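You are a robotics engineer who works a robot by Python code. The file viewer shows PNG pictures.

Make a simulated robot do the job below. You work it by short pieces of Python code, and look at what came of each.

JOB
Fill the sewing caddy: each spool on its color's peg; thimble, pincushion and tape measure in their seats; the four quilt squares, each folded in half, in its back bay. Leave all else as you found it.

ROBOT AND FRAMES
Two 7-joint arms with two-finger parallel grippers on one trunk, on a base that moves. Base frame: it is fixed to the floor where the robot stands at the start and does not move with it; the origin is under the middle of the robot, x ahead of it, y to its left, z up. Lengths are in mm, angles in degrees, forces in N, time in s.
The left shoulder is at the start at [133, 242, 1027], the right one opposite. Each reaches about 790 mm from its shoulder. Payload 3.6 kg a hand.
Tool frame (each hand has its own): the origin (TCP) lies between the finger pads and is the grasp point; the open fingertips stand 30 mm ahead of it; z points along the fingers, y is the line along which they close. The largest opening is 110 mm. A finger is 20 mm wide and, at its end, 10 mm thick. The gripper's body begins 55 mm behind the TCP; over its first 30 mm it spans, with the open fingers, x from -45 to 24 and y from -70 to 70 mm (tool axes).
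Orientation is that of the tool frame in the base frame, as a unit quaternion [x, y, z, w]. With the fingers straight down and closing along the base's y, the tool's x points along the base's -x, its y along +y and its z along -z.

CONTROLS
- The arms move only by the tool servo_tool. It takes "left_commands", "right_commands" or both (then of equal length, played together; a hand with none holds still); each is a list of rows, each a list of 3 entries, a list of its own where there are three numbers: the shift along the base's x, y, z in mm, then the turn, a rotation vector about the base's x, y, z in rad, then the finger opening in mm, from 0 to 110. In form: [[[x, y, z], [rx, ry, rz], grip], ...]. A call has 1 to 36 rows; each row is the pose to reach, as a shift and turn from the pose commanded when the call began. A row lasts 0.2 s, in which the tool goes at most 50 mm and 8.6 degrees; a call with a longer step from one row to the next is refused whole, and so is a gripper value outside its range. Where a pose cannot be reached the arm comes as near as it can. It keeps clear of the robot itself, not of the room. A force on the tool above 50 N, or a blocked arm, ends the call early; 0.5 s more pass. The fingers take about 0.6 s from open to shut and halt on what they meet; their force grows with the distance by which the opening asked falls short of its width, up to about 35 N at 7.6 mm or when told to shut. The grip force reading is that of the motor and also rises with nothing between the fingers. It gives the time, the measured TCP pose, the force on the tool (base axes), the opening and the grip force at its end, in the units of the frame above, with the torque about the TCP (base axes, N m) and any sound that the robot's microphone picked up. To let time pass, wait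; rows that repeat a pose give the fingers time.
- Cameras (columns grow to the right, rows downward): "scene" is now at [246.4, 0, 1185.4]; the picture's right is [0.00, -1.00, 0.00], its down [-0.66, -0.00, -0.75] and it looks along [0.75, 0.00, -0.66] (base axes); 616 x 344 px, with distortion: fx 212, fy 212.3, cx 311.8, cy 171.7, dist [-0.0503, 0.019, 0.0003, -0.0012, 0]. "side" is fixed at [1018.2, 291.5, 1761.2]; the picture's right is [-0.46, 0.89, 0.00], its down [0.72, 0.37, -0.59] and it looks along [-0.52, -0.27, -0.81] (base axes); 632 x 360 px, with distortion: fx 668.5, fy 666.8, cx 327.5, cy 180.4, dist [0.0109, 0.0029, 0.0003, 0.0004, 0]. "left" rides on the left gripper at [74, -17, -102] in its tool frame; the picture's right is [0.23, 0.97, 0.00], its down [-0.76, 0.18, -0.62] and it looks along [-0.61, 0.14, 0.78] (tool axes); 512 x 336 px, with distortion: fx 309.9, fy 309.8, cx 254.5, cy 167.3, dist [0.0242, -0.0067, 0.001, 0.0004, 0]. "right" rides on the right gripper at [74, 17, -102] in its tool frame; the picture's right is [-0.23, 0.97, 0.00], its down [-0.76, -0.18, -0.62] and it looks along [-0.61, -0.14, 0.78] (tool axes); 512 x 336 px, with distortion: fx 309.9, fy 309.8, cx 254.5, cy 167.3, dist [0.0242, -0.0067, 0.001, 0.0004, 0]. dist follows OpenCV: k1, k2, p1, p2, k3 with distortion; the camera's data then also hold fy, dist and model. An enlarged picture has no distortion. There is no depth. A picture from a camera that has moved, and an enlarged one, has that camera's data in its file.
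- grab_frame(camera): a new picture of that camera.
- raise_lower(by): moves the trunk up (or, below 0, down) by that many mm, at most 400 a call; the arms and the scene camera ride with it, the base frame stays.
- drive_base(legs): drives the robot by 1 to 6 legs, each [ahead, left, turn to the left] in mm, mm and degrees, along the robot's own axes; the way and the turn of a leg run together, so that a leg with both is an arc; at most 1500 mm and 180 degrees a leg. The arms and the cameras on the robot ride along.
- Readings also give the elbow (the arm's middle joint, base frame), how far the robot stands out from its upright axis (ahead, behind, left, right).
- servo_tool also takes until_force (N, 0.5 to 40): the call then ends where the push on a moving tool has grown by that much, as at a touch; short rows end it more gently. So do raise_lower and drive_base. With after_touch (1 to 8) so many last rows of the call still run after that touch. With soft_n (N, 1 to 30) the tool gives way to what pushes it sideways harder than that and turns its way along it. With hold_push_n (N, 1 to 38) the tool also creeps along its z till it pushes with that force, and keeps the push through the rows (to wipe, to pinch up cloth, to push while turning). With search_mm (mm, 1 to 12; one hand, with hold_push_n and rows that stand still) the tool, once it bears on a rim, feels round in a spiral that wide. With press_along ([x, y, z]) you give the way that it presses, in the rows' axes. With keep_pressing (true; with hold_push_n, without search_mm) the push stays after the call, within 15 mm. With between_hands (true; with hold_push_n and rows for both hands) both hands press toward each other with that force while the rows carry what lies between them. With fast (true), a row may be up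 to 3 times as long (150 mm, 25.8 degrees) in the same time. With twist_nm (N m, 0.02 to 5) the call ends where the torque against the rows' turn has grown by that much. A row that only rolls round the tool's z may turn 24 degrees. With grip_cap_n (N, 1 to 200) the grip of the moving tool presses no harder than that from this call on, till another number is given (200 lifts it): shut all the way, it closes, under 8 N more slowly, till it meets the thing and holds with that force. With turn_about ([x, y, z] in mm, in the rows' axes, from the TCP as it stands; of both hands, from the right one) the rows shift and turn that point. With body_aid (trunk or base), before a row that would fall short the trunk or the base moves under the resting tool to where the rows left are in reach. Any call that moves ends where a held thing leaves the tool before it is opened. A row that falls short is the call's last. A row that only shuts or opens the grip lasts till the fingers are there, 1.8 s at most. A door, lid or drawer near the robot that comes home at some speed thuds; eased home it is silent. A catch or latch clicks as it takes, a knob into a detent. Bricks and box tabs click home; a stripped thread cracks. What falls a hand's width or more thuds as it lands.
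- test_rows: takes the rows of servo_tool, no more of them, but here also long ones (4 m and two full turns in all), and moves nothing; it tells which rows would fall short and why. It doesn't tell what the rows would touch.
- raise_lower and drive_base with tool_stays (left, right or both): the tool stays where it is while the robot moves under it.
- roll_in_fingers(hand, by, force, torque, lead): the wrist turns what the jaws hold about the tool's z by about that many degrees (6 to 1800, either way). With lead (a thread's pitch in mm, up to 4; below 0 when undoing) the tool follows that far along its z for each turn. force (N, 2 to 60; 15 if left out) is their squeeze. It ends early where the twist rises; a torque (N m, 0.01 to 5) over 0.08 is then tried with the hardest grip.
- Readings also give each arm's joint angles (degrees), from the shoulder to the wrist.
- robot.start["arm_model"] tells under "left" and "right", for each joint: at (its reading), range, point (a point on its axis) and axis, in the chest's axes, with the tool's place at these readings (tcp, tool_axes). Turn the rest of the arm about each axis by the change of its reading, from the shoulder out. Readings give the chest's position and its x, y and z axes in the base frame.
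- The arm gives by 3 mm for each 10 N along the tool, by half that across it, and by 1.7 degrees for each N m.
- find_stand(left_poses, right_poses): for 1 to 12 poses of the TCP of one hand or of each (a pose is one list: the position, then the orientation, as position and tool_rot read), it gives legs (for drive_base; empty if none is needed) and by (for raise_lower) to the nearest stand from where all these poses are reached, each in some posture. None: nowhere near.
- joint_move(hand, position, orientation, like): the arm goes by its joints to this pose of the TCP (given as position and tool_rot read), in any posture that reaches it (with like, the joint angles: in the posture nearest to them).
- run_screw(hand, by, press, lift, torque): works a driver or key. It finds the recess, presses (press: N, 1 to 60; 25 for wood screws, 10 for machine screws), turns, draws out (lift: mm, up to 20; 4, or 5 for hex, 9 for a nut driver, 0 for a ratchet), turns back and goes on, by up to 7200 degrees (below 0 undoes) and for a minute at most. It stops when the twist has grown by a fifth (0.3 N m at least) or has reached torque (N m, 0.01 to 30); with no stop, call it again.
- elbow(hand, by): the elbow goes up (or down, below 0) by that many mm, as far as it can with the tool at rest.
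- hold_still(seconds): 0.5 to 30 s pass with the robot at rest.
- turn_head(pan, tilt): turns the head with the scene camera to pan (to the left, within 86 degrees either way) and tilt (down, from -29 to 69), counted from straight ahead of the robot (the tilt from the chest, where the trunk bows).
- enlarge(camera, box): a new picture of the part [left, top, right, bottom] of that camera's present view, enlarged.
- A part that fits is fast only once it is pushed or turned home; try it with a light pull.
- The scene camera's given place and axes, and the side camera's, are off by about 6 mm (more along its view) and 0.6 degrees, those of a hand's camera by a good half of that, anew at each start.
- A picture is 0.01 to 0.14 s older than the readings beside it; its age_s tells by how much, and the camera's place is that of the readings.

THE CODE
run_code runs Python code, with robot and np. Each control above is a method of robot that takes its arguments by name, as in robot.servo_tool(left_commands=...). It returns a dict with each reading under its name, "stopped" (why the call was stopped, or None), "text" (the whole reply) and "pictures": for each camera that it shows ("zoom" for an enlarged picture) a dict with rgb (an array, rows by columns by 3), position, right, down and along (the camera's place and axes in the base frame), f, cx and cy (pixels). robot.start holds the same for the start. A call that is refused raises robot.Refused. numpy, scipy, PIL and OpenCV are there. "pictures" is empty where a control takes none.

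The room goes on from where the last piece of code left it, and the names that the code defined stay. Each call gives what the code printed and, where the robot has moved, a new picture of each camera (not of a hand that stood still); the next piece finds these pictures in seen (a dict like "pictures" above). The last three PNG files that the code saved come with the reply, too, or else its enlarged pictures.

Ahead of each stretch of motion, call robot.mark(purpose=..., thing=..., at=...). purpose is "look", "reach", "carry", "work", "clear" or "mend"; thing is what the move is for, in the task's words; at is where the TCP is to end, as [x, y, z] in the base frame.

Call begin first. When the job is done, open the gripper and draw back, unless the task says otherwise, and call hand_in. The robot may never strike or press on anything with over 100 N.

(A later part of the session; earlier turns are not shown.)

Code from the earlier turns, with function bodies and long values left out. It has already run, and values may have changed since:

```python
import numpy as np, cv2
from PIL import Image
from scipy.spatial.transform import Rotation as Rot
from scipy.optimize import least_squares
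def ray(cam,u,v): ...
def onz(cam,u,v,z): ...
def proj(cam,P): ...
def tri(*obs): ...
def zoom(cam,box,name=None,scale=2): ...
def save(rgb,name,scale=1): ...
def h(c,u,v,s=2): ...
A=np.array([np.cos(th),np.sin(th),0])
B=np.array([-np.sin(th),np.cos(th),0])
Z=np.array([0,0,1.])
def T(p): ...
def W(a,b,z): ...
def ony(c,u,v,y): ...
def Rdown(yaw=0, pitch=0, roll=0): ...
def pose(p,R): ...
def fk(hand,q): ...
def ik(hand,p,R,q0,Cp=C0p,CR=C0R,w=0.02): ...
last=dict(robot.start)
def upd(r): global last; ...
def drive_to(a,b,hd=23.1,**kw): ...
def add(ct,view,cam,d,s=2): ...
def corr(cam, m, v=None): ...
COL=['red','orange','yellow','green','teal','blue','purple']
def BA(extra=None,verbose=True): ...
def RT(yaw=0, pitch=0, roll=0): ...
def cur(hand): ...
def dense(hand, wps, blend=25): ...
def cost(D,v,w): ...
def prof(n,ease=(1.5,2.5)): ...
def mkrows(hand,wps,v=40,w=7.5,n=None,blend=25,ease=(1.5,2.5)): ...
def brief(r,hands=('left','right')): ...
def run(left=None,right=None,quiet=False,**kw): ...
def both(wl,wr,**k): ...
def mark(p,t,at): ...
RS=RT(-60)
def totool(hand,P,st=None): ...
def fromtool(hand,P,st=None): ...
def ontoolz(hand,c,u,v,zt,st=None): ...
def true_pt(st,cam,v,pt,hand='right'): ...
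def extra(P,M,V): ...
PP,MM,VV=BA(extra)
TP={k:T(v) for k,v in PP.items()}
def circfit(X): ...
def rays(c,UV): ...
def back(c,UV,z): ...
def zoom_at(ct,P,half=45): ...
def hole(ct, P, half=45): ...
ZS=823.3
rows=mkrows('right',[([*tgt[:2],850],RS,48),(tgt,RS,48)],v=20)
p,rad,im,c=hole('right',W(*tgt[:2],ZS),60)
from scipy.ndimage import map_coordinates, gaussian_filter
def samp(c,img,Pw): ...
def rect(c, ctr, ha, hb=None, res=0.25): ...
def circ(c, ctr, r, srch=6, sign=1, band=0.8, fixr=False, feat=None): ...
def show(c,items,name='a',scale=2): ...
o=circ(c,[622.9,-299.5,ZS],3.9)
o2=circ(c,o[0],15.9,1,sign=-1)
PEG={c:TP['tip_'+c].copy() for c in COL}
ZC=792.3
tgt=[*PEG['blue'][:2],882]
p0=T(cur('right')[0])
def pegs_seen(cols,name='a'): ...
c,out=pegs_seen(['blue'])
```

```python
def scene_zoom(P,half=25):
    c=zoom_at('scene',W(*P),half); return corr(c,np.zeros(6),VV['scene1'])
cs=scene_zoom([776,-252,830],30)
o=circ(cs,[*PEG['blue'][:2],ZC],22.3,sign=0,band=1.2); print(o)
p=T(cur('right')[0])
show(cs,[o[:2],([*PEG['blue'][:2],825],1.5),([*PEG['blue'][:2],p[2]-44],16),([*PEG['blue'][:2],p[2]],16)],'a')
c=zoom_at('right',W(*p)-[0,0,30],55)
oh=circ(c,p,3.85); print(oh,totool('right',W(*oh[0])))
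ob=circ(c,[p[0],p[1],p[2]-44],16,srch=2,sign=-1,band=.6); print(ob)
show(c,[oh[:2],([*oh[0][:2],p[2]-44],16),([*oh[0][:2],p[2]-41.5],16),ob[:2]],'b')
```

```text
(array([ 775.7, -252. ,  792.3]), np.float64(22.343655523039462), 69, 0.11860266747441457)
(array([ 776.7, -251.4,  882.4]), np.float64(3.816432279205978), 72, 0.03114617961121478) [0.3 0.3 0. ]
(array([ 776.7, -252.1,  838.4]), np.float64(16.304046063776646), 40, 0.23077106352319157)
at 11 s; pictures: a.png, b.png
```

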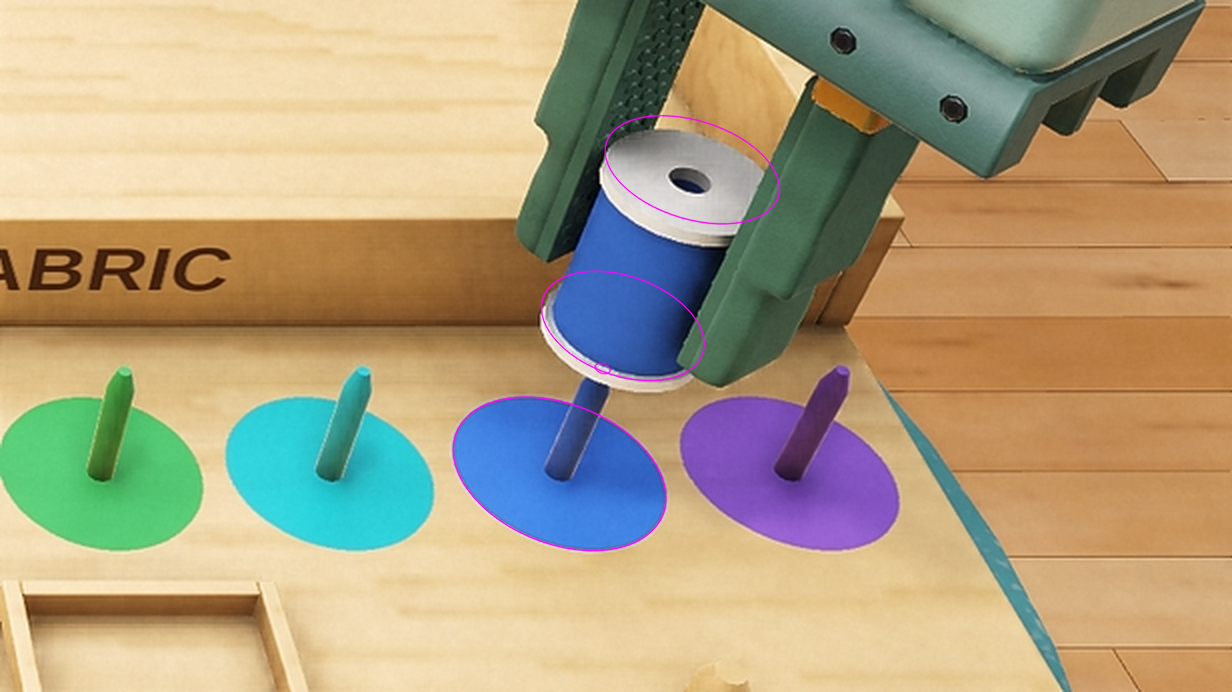

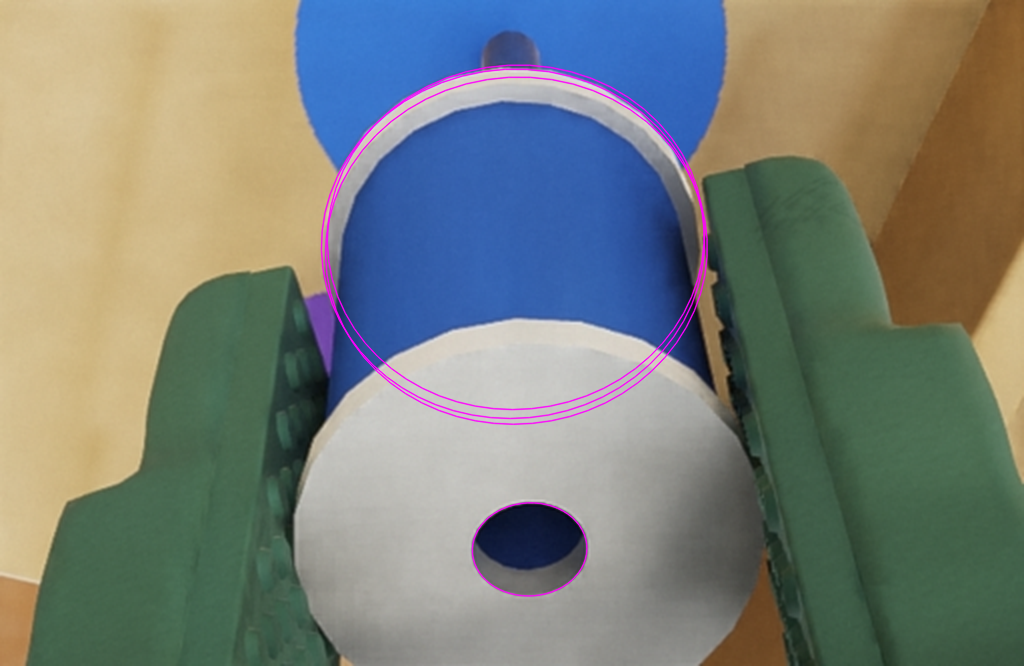

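```python
tgt=[777.4,-252.3,835.5]
r=run(right=mkrows('right',[([*tgt[:2],874],RS,15),(tgt,RS,15)],v=6,blend=3,ease=(1,1)),until_force=5)
cs=scene_zoom([776,-252,820],30); save(cs['rgb'],'a',2)
```

```text
right T [ 777.5 -251.8  838.1] F [-0.2 -0.6  2.7] w 31.4 gf 13.4 q [106.2, 43.5, -86.5, 93.9, -128.5, 112.5, -106.3]
t 14.2 stopped stopped in row 9 (right hand): the force on the tool changed by as much as was asked; the commanded pose now lies on the row's line, as far along as the tool got ["right joints allow a turn about the tool's z of: [300.0, -70.0]", "stopped in row 9 (right hand): the force on the tool changed by as much as was asked; the commanded pose now lies on the row's line, as far along as the tool got"]
at 14 s; pictures: scene, right, side, a.png
```

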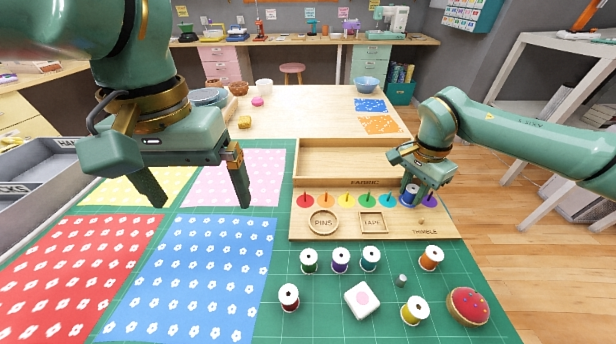

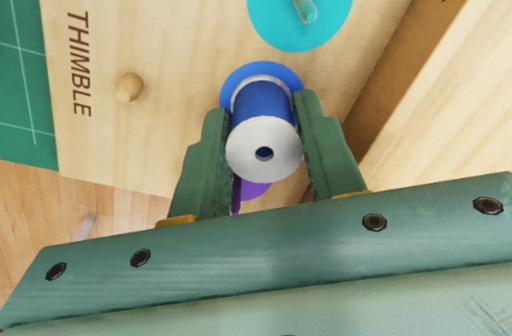

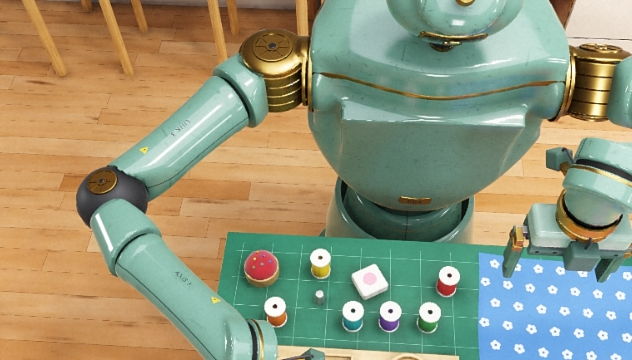

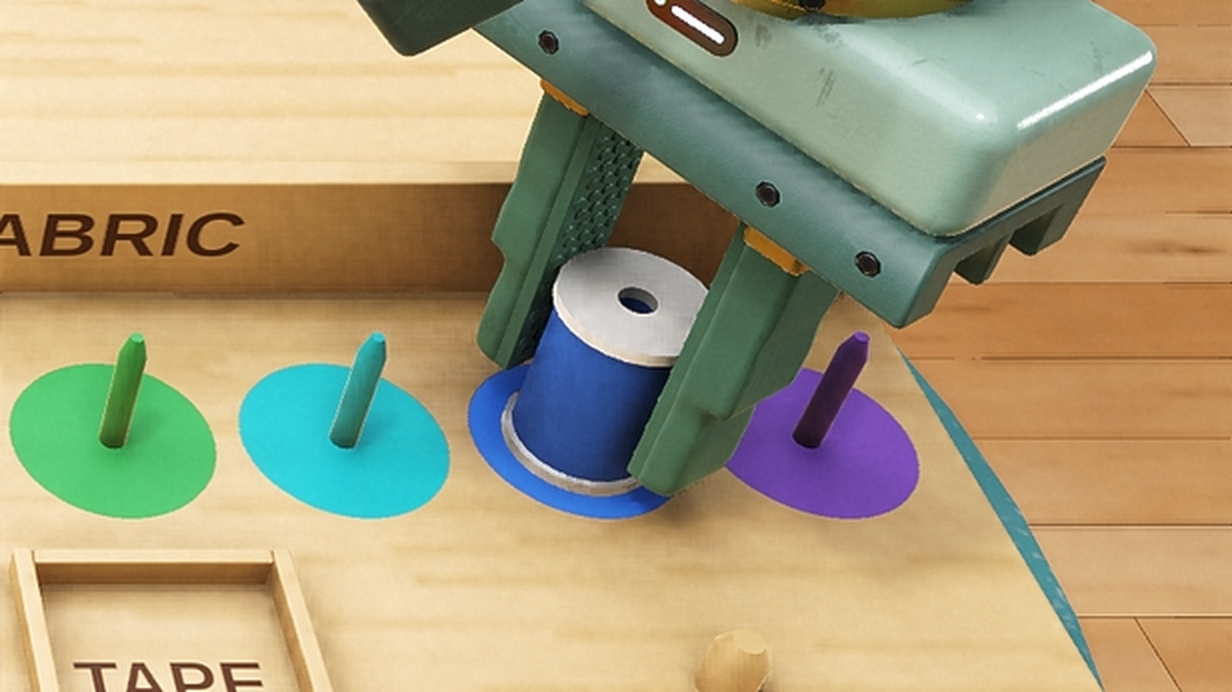

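```python
SP={c:TP[c].copy() for c in COL}
def release_rows(g): return [[[0,0,0],[0,0,0],g]]
def goto_spool(col,zh=866,wl=None):
    p0=T(cur('right')[0]); s=SP[col]+[1.3,-.6,0]
    w=[([p0[0],p0[1],885],RS,44),([s[0],s[1],885],RS,48),([s[0],s[1],zh],RS,48)]
    mark('reach',col+' spool',[s[0],s[1],824])
    if wl:
        l,rr=both(wl,w,blend=22); r=run(left=l,right=rr)
    else: r=run(right=mkrows('right',w,blend=22))
    c=zoom_at('right',W(s[0],s[1],ZS),50); o=circ(c,[s[0],s[1],ZS],3.85,srch=7); print(col,o,'off',o[0]-s)
    show(c,[o[:2],(o[0],16.2)],'a'); return o
mark('clear','blue spool',[777.5,-252,885])
r=run(right=release_rows(44),quiet=True); print(r['right_gripper_width'])
o=goto_spool('orange',wl=[([610,230,1000],RT(-90),60)])
```

```text
44.5
left T [ 609.7  229.9 1000.6] F [-0.2  0.1  0.2] w 60.2 gf 0.0 q [135.1, 60.1, -86.5, 124.7, 164.2, -130.2, 25.5]
right T [ 623.6 -244.7  867. ] F [0.  0.  0.2] w 47.4 gf 0.0 q [106.4, 58.2, -81.1, 131.6, -126.0, 118.1, -86.1]
t 18.6 stopped None ["left joints allow a turn about the tool's z of: [190.0, -170.0]", "right joints allow a turn about the tool's z of: [280.0, -90.0]"]
orange (array([ 623.8, -244.7,  823.3]), np.float64(3.8416976963237377), 72, 0.018809941920746354) off [ 0.2 -0.3  0.2]
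at 19 s; pictures: scene, right, left, side, a.png
```

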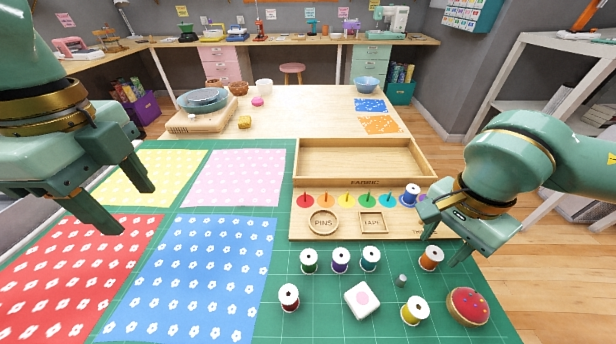

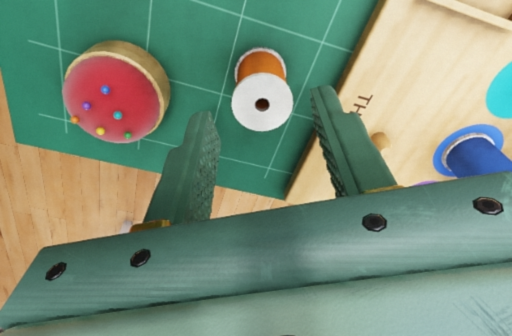

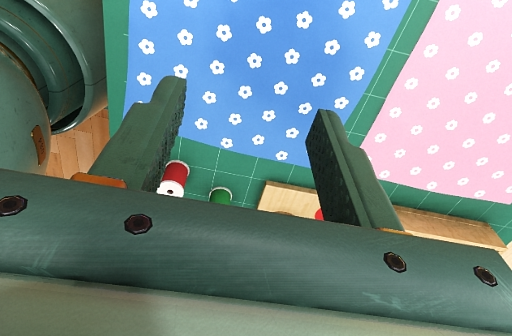

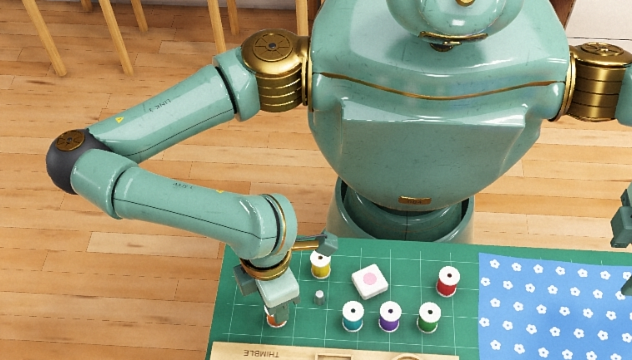

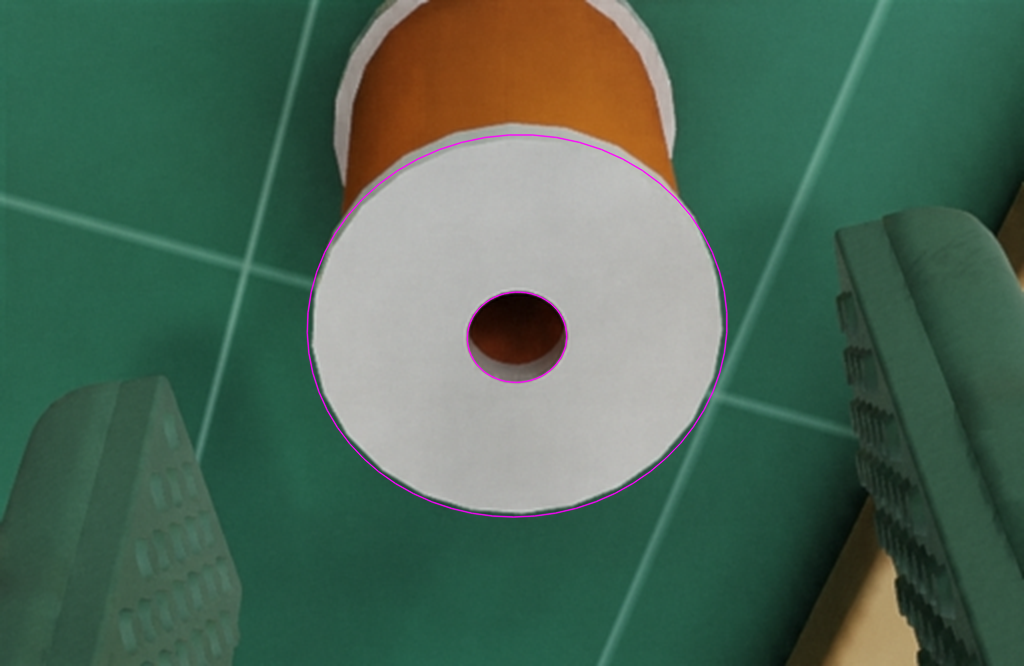

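```python
def pick_spool(col,xy):
    tgt=[xy[0],xy[1],823.6]; p0=T(cur('right')[0])
    if p0[2]>830: run(right=mkrows('right',[([*tgt[:2],850],RS,48),(tgt,RS,48)],v=20),quiet=True)
    r=run(right=[[[0,0,0],[0,0,0],15]],grip_cap_n=14,quiet=True); print('grip',r['right_gripper_width'],r['right_grip_force'],T(r['right_force']),T(r['right_position']))
    assert 29<r['right_gripper_width']<34
def carry_spool(col,off=(1.0,-.3)):
    tgt=[*(PEG[col][:2]+off),882]; mark('carry',col+' spool',[*tgt[:2],838]); p0=T(cur('right')[0])
    pre=np.array([tgt[0]-45,tgt[1]+(p0[1]-tgt[1])*.15,889])
    r=run(right=mkrows('right',[([p0[0],p0[1],886],RS,15),(pre,RS,15),(tgt,RS,15)],blend=28))
    return measure_peg(col)
def measure_peg(col):
    p=T(cur('right')[0])
    c=corr(robot.enlarge(camera='right',box=[150,20,380,190])['pictures']['zoom'],MM['right'])
    od=circ(c,[*PEG[col][:2],ZC+1.4],22.35,sign=0,band=1.0,fixr=True); oh=circ(c,p,3.85,srch=3)
    ob=circ(c,[oh[0][0],oh[0][1],p[2]-44],16.2,srch=2,sign=0,band=.6,fixr=True)
    print('disc',od,'\nhole',oh,totool('right',W(*oh[0])),'\nbottom',ob)
    show(c,[od[:2],oh[:2],ob[:2],(od[0],2.7)],'a')
    d=od[0][:2]-(oh[0][:2]+[0,-.5]); print('shift',d); return d,od,oh,ob
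def insert(col,d):
    p=T(cur('right')[0]); tgt=[p[0]+d[0],p[1]+d[1],835.5]
    r=run(right=mkrows('right',[([*tgt[:2],874],RS,15),(tgt,RS,15)],v=6,blend=3,ease=(1,1)),until_force=5,quiet=True)
    p=T(r['right_position']); print('inserted',p,T(r['right_force']),bool(r['stopped'])); return p[2]<841
pick_spool('orange',o[0]); m=carry_spool('orange')
```

```text
grip 31.4 13.0 [-1.4  0.1  2. ] [ 624.  -244.6  823.3]
right T [777.4 -49.2 882.2] F [ 0.2 -0.3  0.3] w 31.4 gf 13.0 q [111.2, 12.5, -85.7, 78.4, -127.8, 117.3, -93.1]
t 23.7 stopped None ["right joints allow a turn about the tool's z of: [280.0, -80.0]"]
disc (array([776.9, -48.5, 793.7]), np.float64(22.488684442222507), 52, 0.1658385990932156) 
hole (array([777.1, -48.6, 882.2]), np.float64(3.8062646801726183), 72, 0.04107643415357385) [0.7 0.  0. ] 
bottom (array([777.3, -49.5, 838.2]), np.float64(16.10129768258421), 43, 0.21244253664258372)
shift [-0.3  0.6]
at 24 s; pictures: scene, right, side, a.png
```

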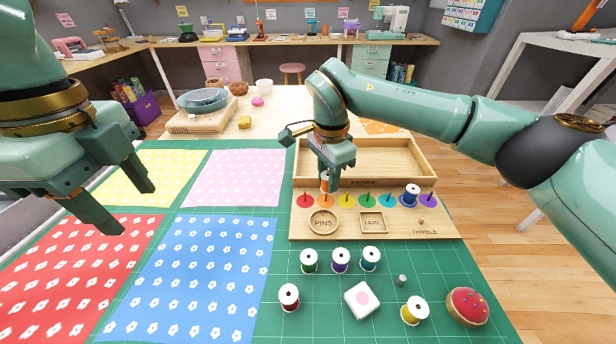

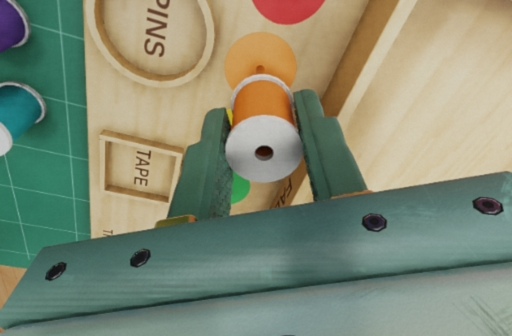

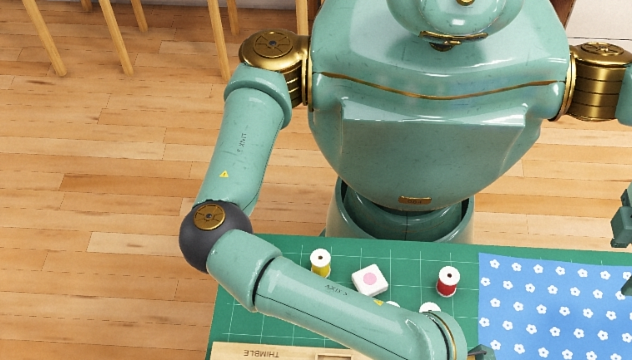

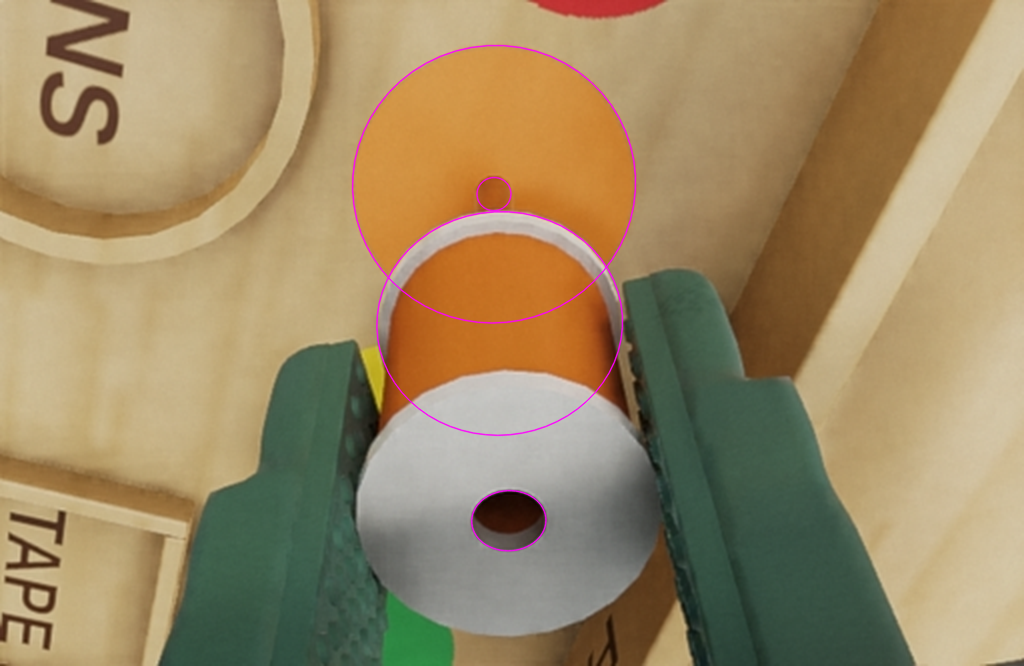

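```python
def measure_peg(col):
    p=T(cur('right')[0])
    c=corr(robot.enlarge(camera='right',box=[150,20,380,190])['pictures']['zoom'],MM['right'])
    od=circ(c,[*PEG[col][:2],ZC+2],22.35,sign=0,band=1.0,fixr=True); oh=circ(c,p,3.85,srch=3)
    ob=circ(c,[oh[0][0],oh[0][1],p[2]-44],16.2,srch=2,sign=0,band=.6,fixr=True)
    cp=T(c['position']); pg=cp+(od[0]-cp)*np.clip(22.35/od[1],.985,1.015)
    print(col,'disc',od[0],round(od[1],2),od[2],'->',pg,'hole',oh[0],oh[2],'bottom',ob[0],ob[2])
    show(c,[od[:2],oh[:2],ob[:2],(od[0],2.7)],'a')
    d=pg[:2]-(oh[0][:2]+[0,-.5]); print('shift',d); return d,od,oh,ob
def let_go(col):
    p=T(cur('right')[0]); mark('clear',col+' spool',[p[0],p[1],885]); run(right=release_rows(44),quiet=True)
if insert('orange',[-.5,1.0]):
    let_go('orange'); o=goto_spool('purple')
    assert o[2]>60 and np.abs(o[0][:2]-SP['purple'][:2]).max()<5
    pick_spool('purple',o[0]); m=carry_spool('purple')
```

```text
inserted [776.4 -48.1 838.4] [-0.1  0.   0.3] True
right T [620.1 -69.3 866.4] F [-0.1  0.   0.3] w 47.4 gf 0.0 q [106.3, 22.8, -82.0, 119.4, -129.7, 120.6, -64.1]
t 29.1 stopped None ["right joints allow a turn about the tool's z of: [260.0, -120.0]"]
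purple (array([620.5, -69.5, 823.3]), np.float64(3.8375930257114965), 72, 0.024369903965836534) off [-0.3  0.1  0.2]
grip 30.4 13.8 [-0.1  0.   0. ] [620.5 -69.8 823.5]
right T [ 777.5 -303.5  882.2] F [-0.1  0.1  0.1] w 30.4 gf 13.8 q [113.7, 49.6, -89.5, 92.7, -124.8, 115.6, -114.9]
t 34.4 stopped None ["right joints allow a turn about the tool's z of: [310.0, -60.0]"]
purple disc [ 777.4 -303.   794.3] 22.32 52 -> [ 777.5 -303.1  794.1] hole [ 777.  -302.6  882.2] 72 bottom [ 777.2 -303.5  838.2] 44
shift [ 0.5 -0. ]
at 34 s; pictures: scene, right, side, a.png
```

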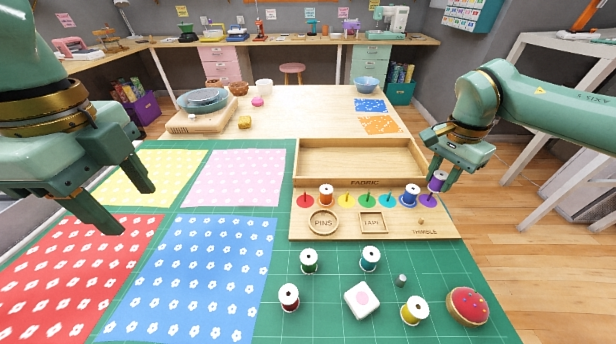

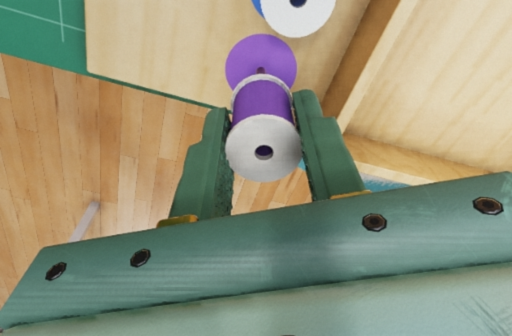

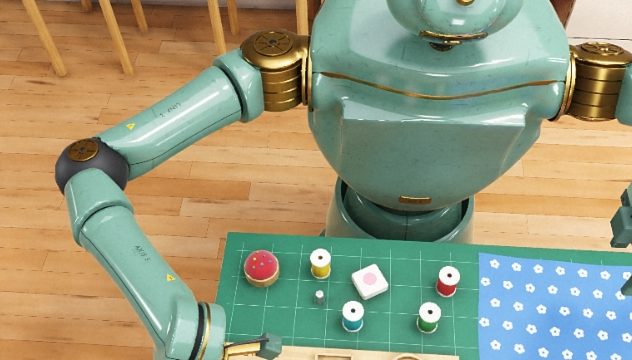

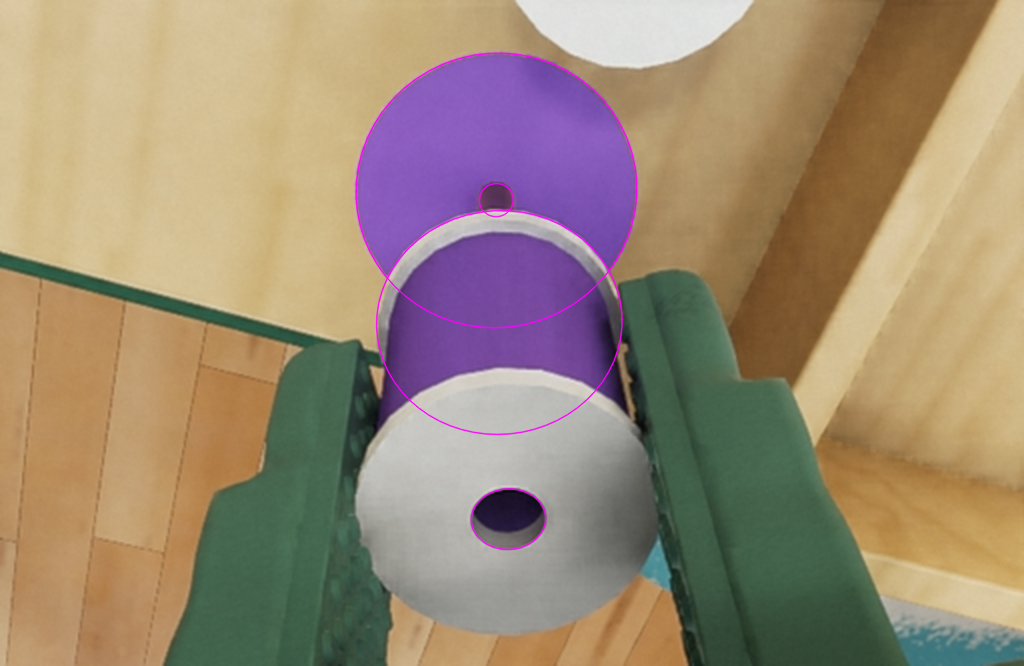

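```python
def reach_spool(col):
    p0=T(cur('right')[0]); s=SP[col]+[1.2,-.6,0]; tgt=[s[0],s[1],823.6]
    mark('reach',col+' spool',tgt)
    w=[([p0[0],p0[1],888],RS,44),([s[0],s[1],885],RS,48),([s[0],s[1],850],RS,48),(tgt,RS,48)]
    rows=mkrows('right',w,blend=22,ease=(1.5,4)); t=robot.test_rows(right_commands=rows)['text']; assert 'every row' in t,t
    run(right=rows,quiet=True); pick_spool(col,tgt)
def do_spool(col):
    reach_spool(col); d,od,oh,ob=carry_spool(col)
    assert np.abs(d).max()<3 and od[2]>35 and oh[2]>60
    assert insert(col,d); let_go(col)
assert insert('purple',m[0]); let_go('purple')
do_spool('teal'); do_spool('green')
```

```text
inserted [ 778.3 -303.6  838. ] [-0.2  0.4  2.6] True
grip 31.4 12.8 [-0.6 -0.1  1.4] [ 624.1 -125.3  824.6]
right T [ 777.3 -202.6  881.9] F [0.2 0.1 0.4] w 31.4 gf 13.1 q [113.5, 36.8, -89.2, 92.2, -123.4, 114.4, -102.0]
t 43.7 stopped None ["right joints allow a turn about the tool's z of: [290.0, -70.0]"]
teal disc [ 777.2 -201.3  794.3] 22.24 53 -> [ 777.3 -201.6  793.4] hole [ 777.3 -202.1  881.9] 72 bottom [ 777.4 -202.7  837.9] 43
shift [0.1 1. ]
inserted [ 777.4 -200.7  839.7] [-0.   0.2  0.3] True
grip 31.0 12.4 [-0.1  0.1  0.4] [619.4 -10.3 824.6]
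right T [ 776.6 -151.2  881.9] F [-0.1  0.3  0.3] w 31.0 gf 12.2 q [112.7, 29.4, -88.0, 89.9, -124.5, 114.9, -97.2]
t 53.2 stopped None ["right joints allow a turn about the tool's z of: [290.0, -80.0]"]
green disc [ 776.9 -150.4  794.3] 22.33 53 -> [ 777.  -150.4  794.1] hole [ 776.  -150.2  881.9] 72 bottom [ 776.4 -151.1  837.9] 46
shift [1.  0.3]
inserted [ 777.7 -150.8  838.7] [0.  0.  2.8] True
at 57 s; pictures: scene, right, side, a.png
```

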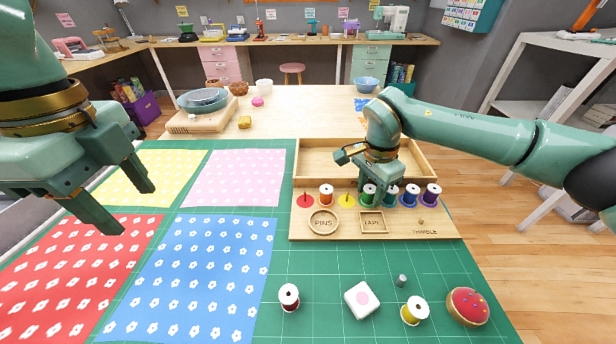

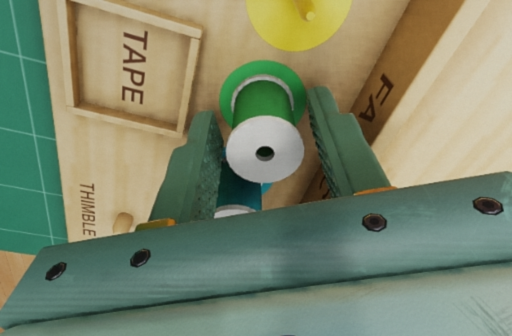

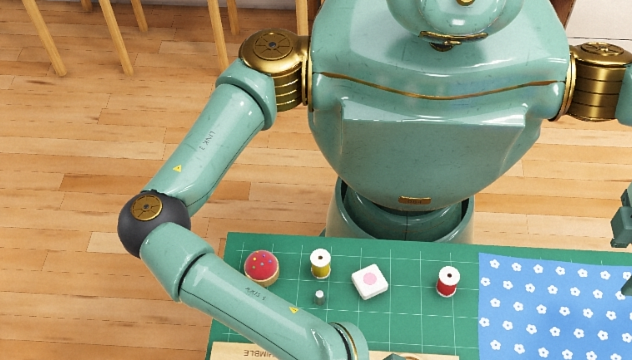

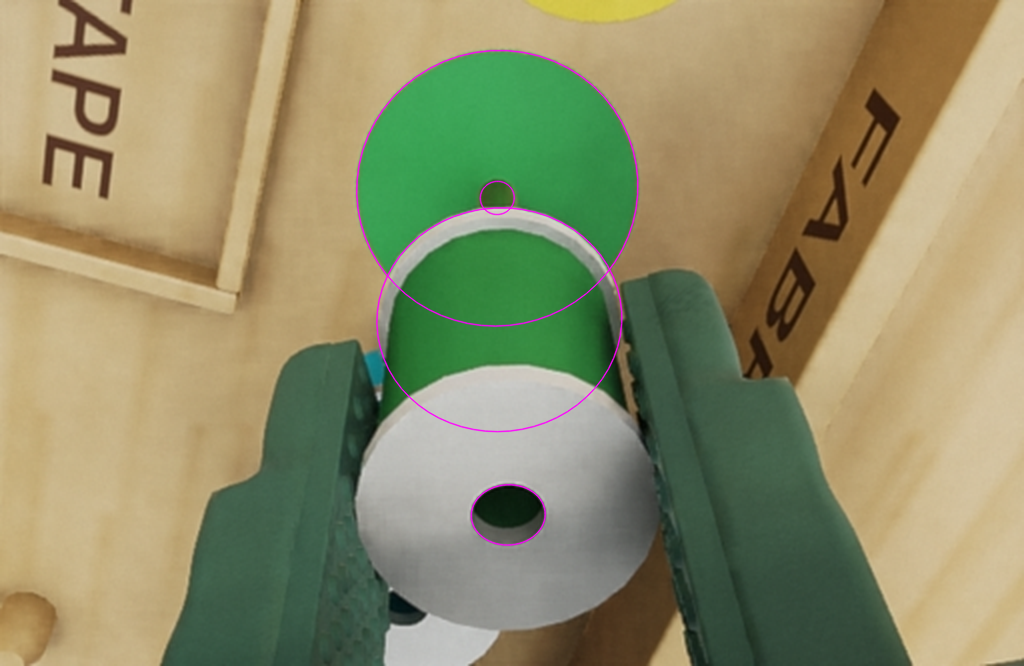

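```python
do_spool('yellow'); do_spool('red')
t1=scene_zoom([570,-180,790],62); save(t1['rgb'],'b',2)
t2=zoom_at('side',W(570,-190,790),50); save(t2['rgb'],'c',2)
```

```text
Traceback (most recent call last):
  File "code23", line 2, in <module>
    do_spool('yellow'); do_spool('red')
    ~~~~~~~~^^^^^^^^^^
  File "code22", line 9, in do_spool
    reach_spool(col); d,od,oh,ob=carry_spool(col)
    ~~~~~~~~~~~^^^^^
  File "code22", line 6, in reach_spool
    rows=mkrows('right',w,blend=22,ease=(1.5,4)); t=robot.test_rows(right_commands=rows)['text']; assert 'every row' in t,t
                                                                                                         ^^^^^^^^^^^^^^^^
AssertionError: right hand would fall short: row 9, 10, 11, 12 (row 9: joint 4 at its end (1 is at the shoulder); short by 18.0 mm and 0.0 degrees; the last pose is in reach with the trunk moved by 50.0 mm; with body_aid the robot looks for a place from which the rows are in reach)
at 57 s; pictures: scene, side
```

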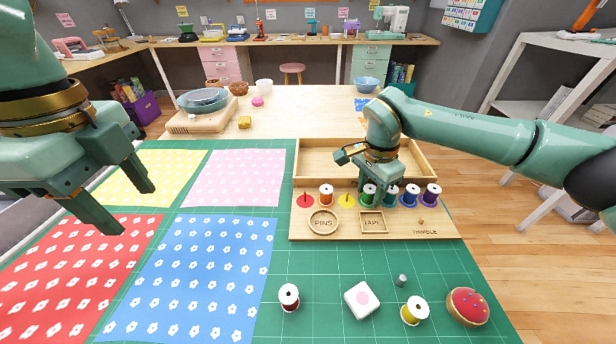

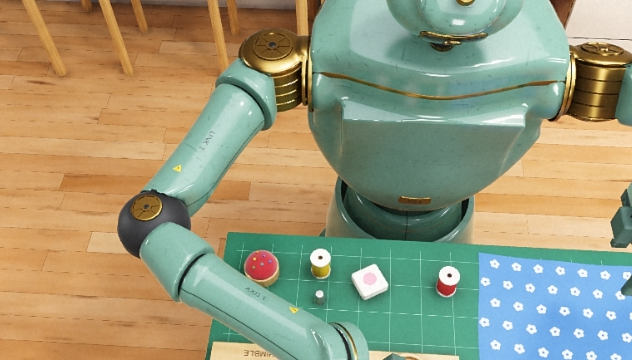

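```python
def RL(yaw,phi): return RT(yaw)*Rot.from_euler('y',phi,degrees=True)
p0=T(cur('right')[0])
for nm,s,zz,R in [('yellow',SP['yellow'],823.6,RL(0,9)),('yellow',SP['yellow'],823.6,RL(-15,10)),('yellow',SP['yellow'],823.6,RL(-15,12)),('red',SP['red'],823.6,RS),('pin',[556,-286],812,RL(0,8)),('pin',[556,-286],812,RL(-15,8)),('thimble',[588,-179],815,RS),('tape',[556,-101],815,RT(-55))]:
    w=[([p0[0],p0[1],888],RS,44),([s[0],s[1],875],R,48),([s[0],s[1],zz],R,48)]
    print(nm,robot.test_rows(right_commands=mkrows('right',w,blend=22))['text'])
```

```text
yellow every row is in reach
yellow every row is in reach
yellow every row is in reach
red every row is in reach
pin every row is in reach
pin every row is in reach
thimble every row is in reach
tape every row is in reach
at 57 s; pictures: scene, side
```

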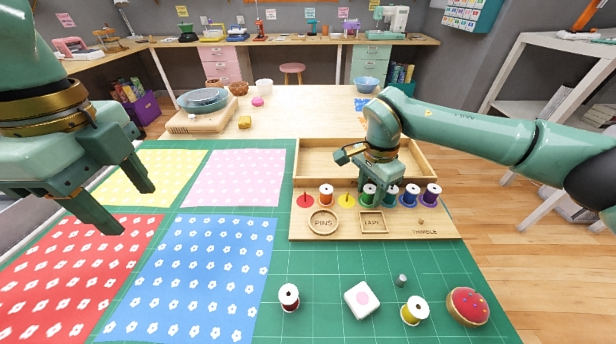

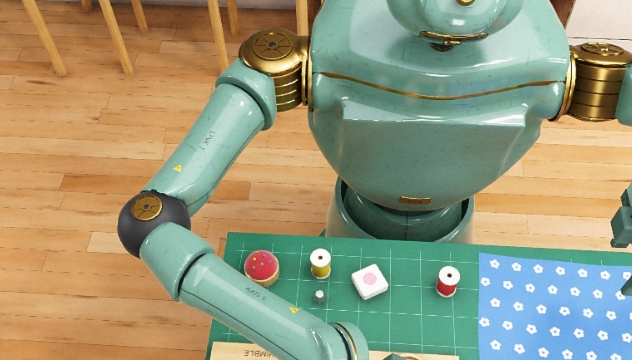

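```python
RY0=RL(-15,10); RY1=RL(-60,10)
p0=T(cur('right')[0]); s=SP['yellow']+[1.2,-.6,0]; tgt=[s[0]+2,s[1]-.5,823.6]
mark('reach','yellow spool',tgt)
run(right=mkrows('right',[([p0[0],p0[1],888],RS,44),([tgt[0],tgt[1],880],RY0,48),([tgt[0],tgt[1],850],RY0,48),(tgt,RY0,48)],blend=22,ease=(1.5,4)))
pick_spool('yellow',tgt)
p=T(cur('right')[0]); c=zoom_at('right',W(*p)-[0,0,15],65); oh=circ(c,[s[0],s[1],ZS],3.85); hy=totool('right',W(*oh[0])); print(oh,hy); show(c,[oh[:2],([*oh[0][:2],ZS-44],16.2)],'b')
off=T(RY1.apply(hy)); tgt=[*(PEG['yellow'][:2]+[.8,.3]-off[:2]),882]; mark('carry','yellow spool',[*tgt[:2],838])
run(right=mkrows('right',[([p[0],p[1],886],RY0,15),([tgt[0]-45,tgt[1]-12,889],RY1,15),(tgt,RY1,15)],blend=28))
m=measure_peg('yellow')
```

```text
right T [ 537.4 -182.5  824.9] F [0.  0.1 0.4] w 47.0 gf 0.1 q [102.7, 49.5, -88.0, 141.0, -118.6, 107.5, -107.9]
t 59.4 stopped None ["right joints allow a turn about the tool's z of: [310.0, -70.0]"]
grip 31.4 12.9 [-0.4  0.1  1.1] [ 537.8 -182.4  824.2]
(array([ 535.7, -181. ,  823.3]), np.float64(3.8165135718297756), 72, 0.030522733954537685) [2.3 0.8 1.3]
right T [ 777.6 -101.8  881.8] F [-0.2  0.2  0.5] w 31.4 gf 13.7 q [110.4, 23.9, -85.4, 82.7, -116.3, 110.7, -96.5]
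t 63.3 stopped None ["right joints allow a turn about the tool's z of: [290.0, -80.0]"]
yellow disc [776.6 -98.5 794.3] 22.16 49 -> [776.7 -98.9 792.6] hole [776.2 -99.  881.8] 72 bottom [ 776.5 -100.4  837.8] 38
shift [0.5 0.6]
at 63 s; pictures: scene, right, side, b.png, a.png
```

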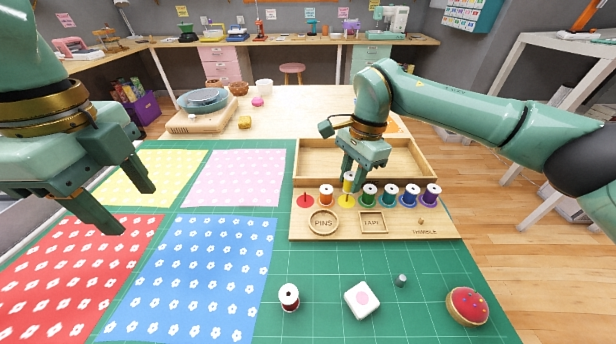

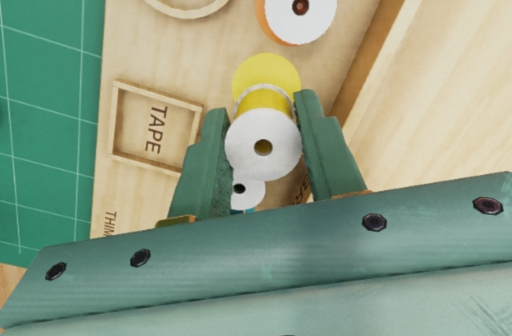

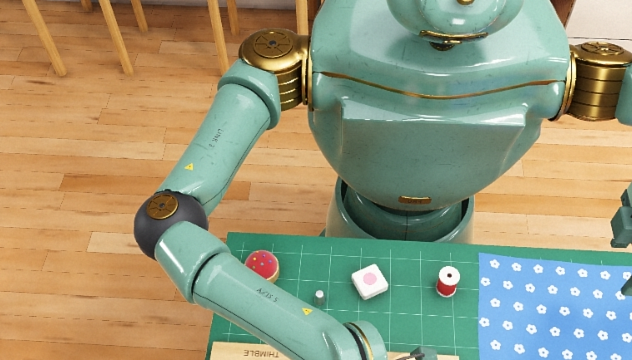

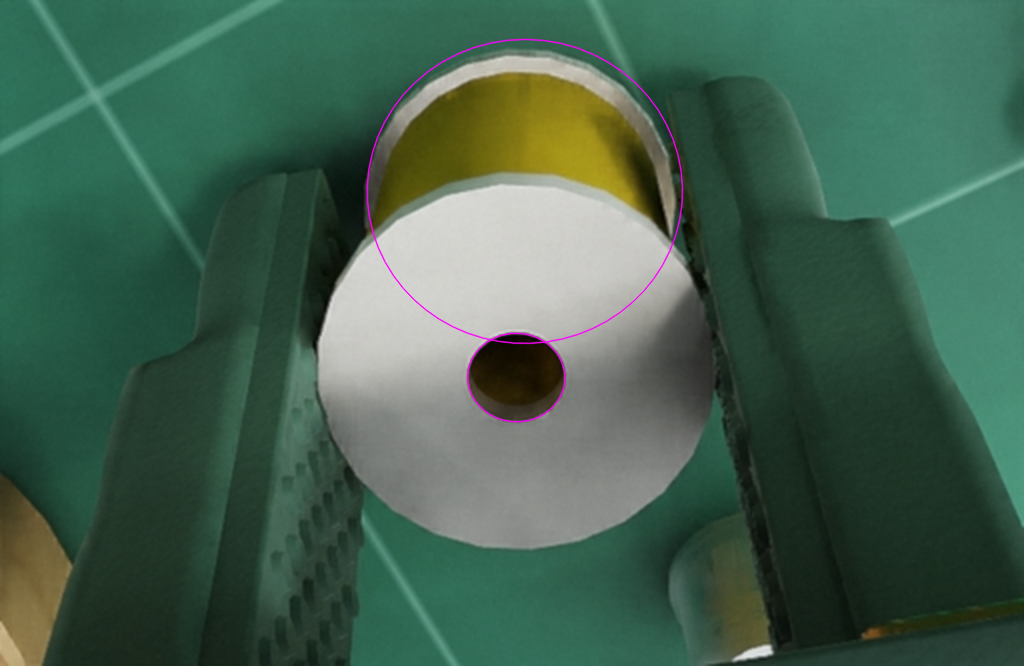

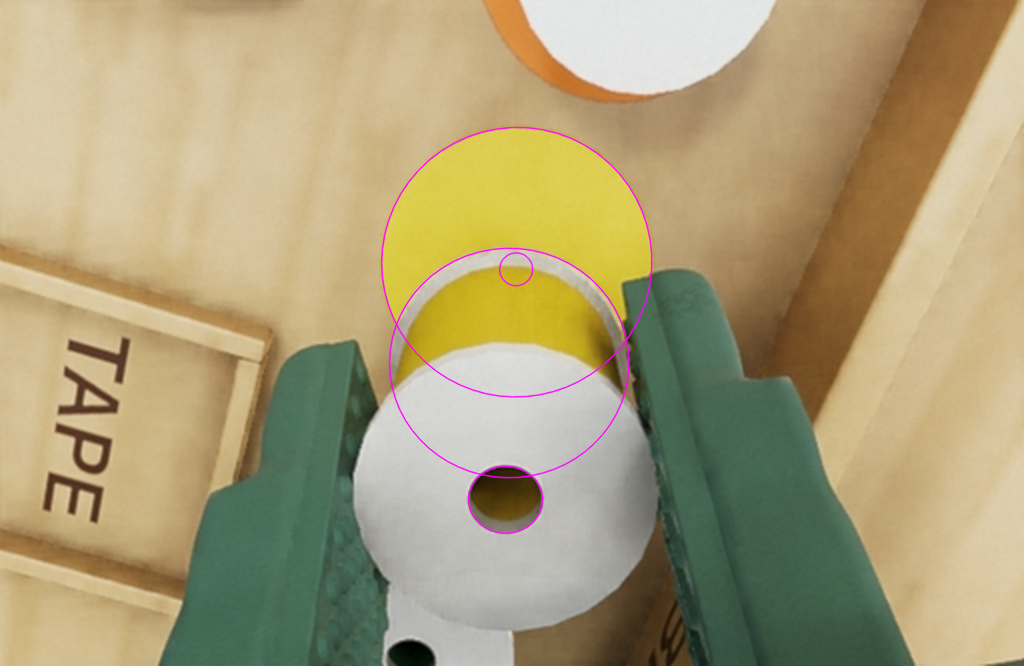

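```python
def insert(col,d,R=None):
    R=R or RS; p=T(cur('right')[0]); tgt=[p[0]+d[0],p[1]+d[1],835.5]
    r=run(right=mkrows('right',[([*tgt[:2],874],R,15),(tgt,R,15)],v=6,blend=3,ease=(1,1)),until_force=5,quiet=True)
    p=T(r['right_position']); print('inserted',p,T(r['right_force']),bool(r['stopped'])); return p[2]<841.5
def reach_spool(col):
    p0=T(cur('right')[0]); s=SP[col]+[1.2,-.6,0]; tgt=[s[0],s[1],823.6]
    mark('reach',col+' spool',tgt)
    w=[([p0[0],p0[1],888],None,44),([s[0],s[1],885],RS,48),([s[0],s[1],850],RS,48),(tgt,RS,48)]
    rows=mkrows('right',w,blend=22,ease=(1.5,4)); t=robot.test_rows(right_commands=rows)['text']; assert 'every row' in t,t
    run(right=rows,quiet=True); pick_spool(col,tgt)
assert insert('yellow',[.3,1.1],RY1); let_go('yellow')
do_spool('red')
t1=zoom_at('side',W(570,-190,790),55); save(t1['rgb'],'b',2)
t2=corr(robot.enlarge(camera='scene',box=[335,262,500,340])['pictures']['zoom'],MM['scene'],VV['scene1']); save(t2['rgb'],'c',2)
```

```text
inserted [ 778.1 -100.2  839.4] [-0.1  0.5  2.2] True
grip 30.7 11.5 [ 0.1 -0.9  1.4] [555.2  21.2 824.5]
right T [778.1   1.5 881.9] F [0.1 0.2 0. ] w 30.7 gf 11.7 q [114.6, 3.7, -91.0, 69.9, -120.2, 111.1, -89.8]
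t 73.2 stopped None ["right joints allow a turn about the tool's z of: [280.0, -80.0]"]
red disc [776.7   2.8 794.3] 22.27 52 -> [776.8   2.5 793.6] hole [777.1   3.9 881.9] 72 bottom [777.7   3.  837.9] 49
shift [-0.3 -0.9]
inserted [777.6   1.5 839.6] [ 0.2 -0.5  2.7] True
at 76 s; pictures: scene, right, side, a.png, b.png, c.png
```

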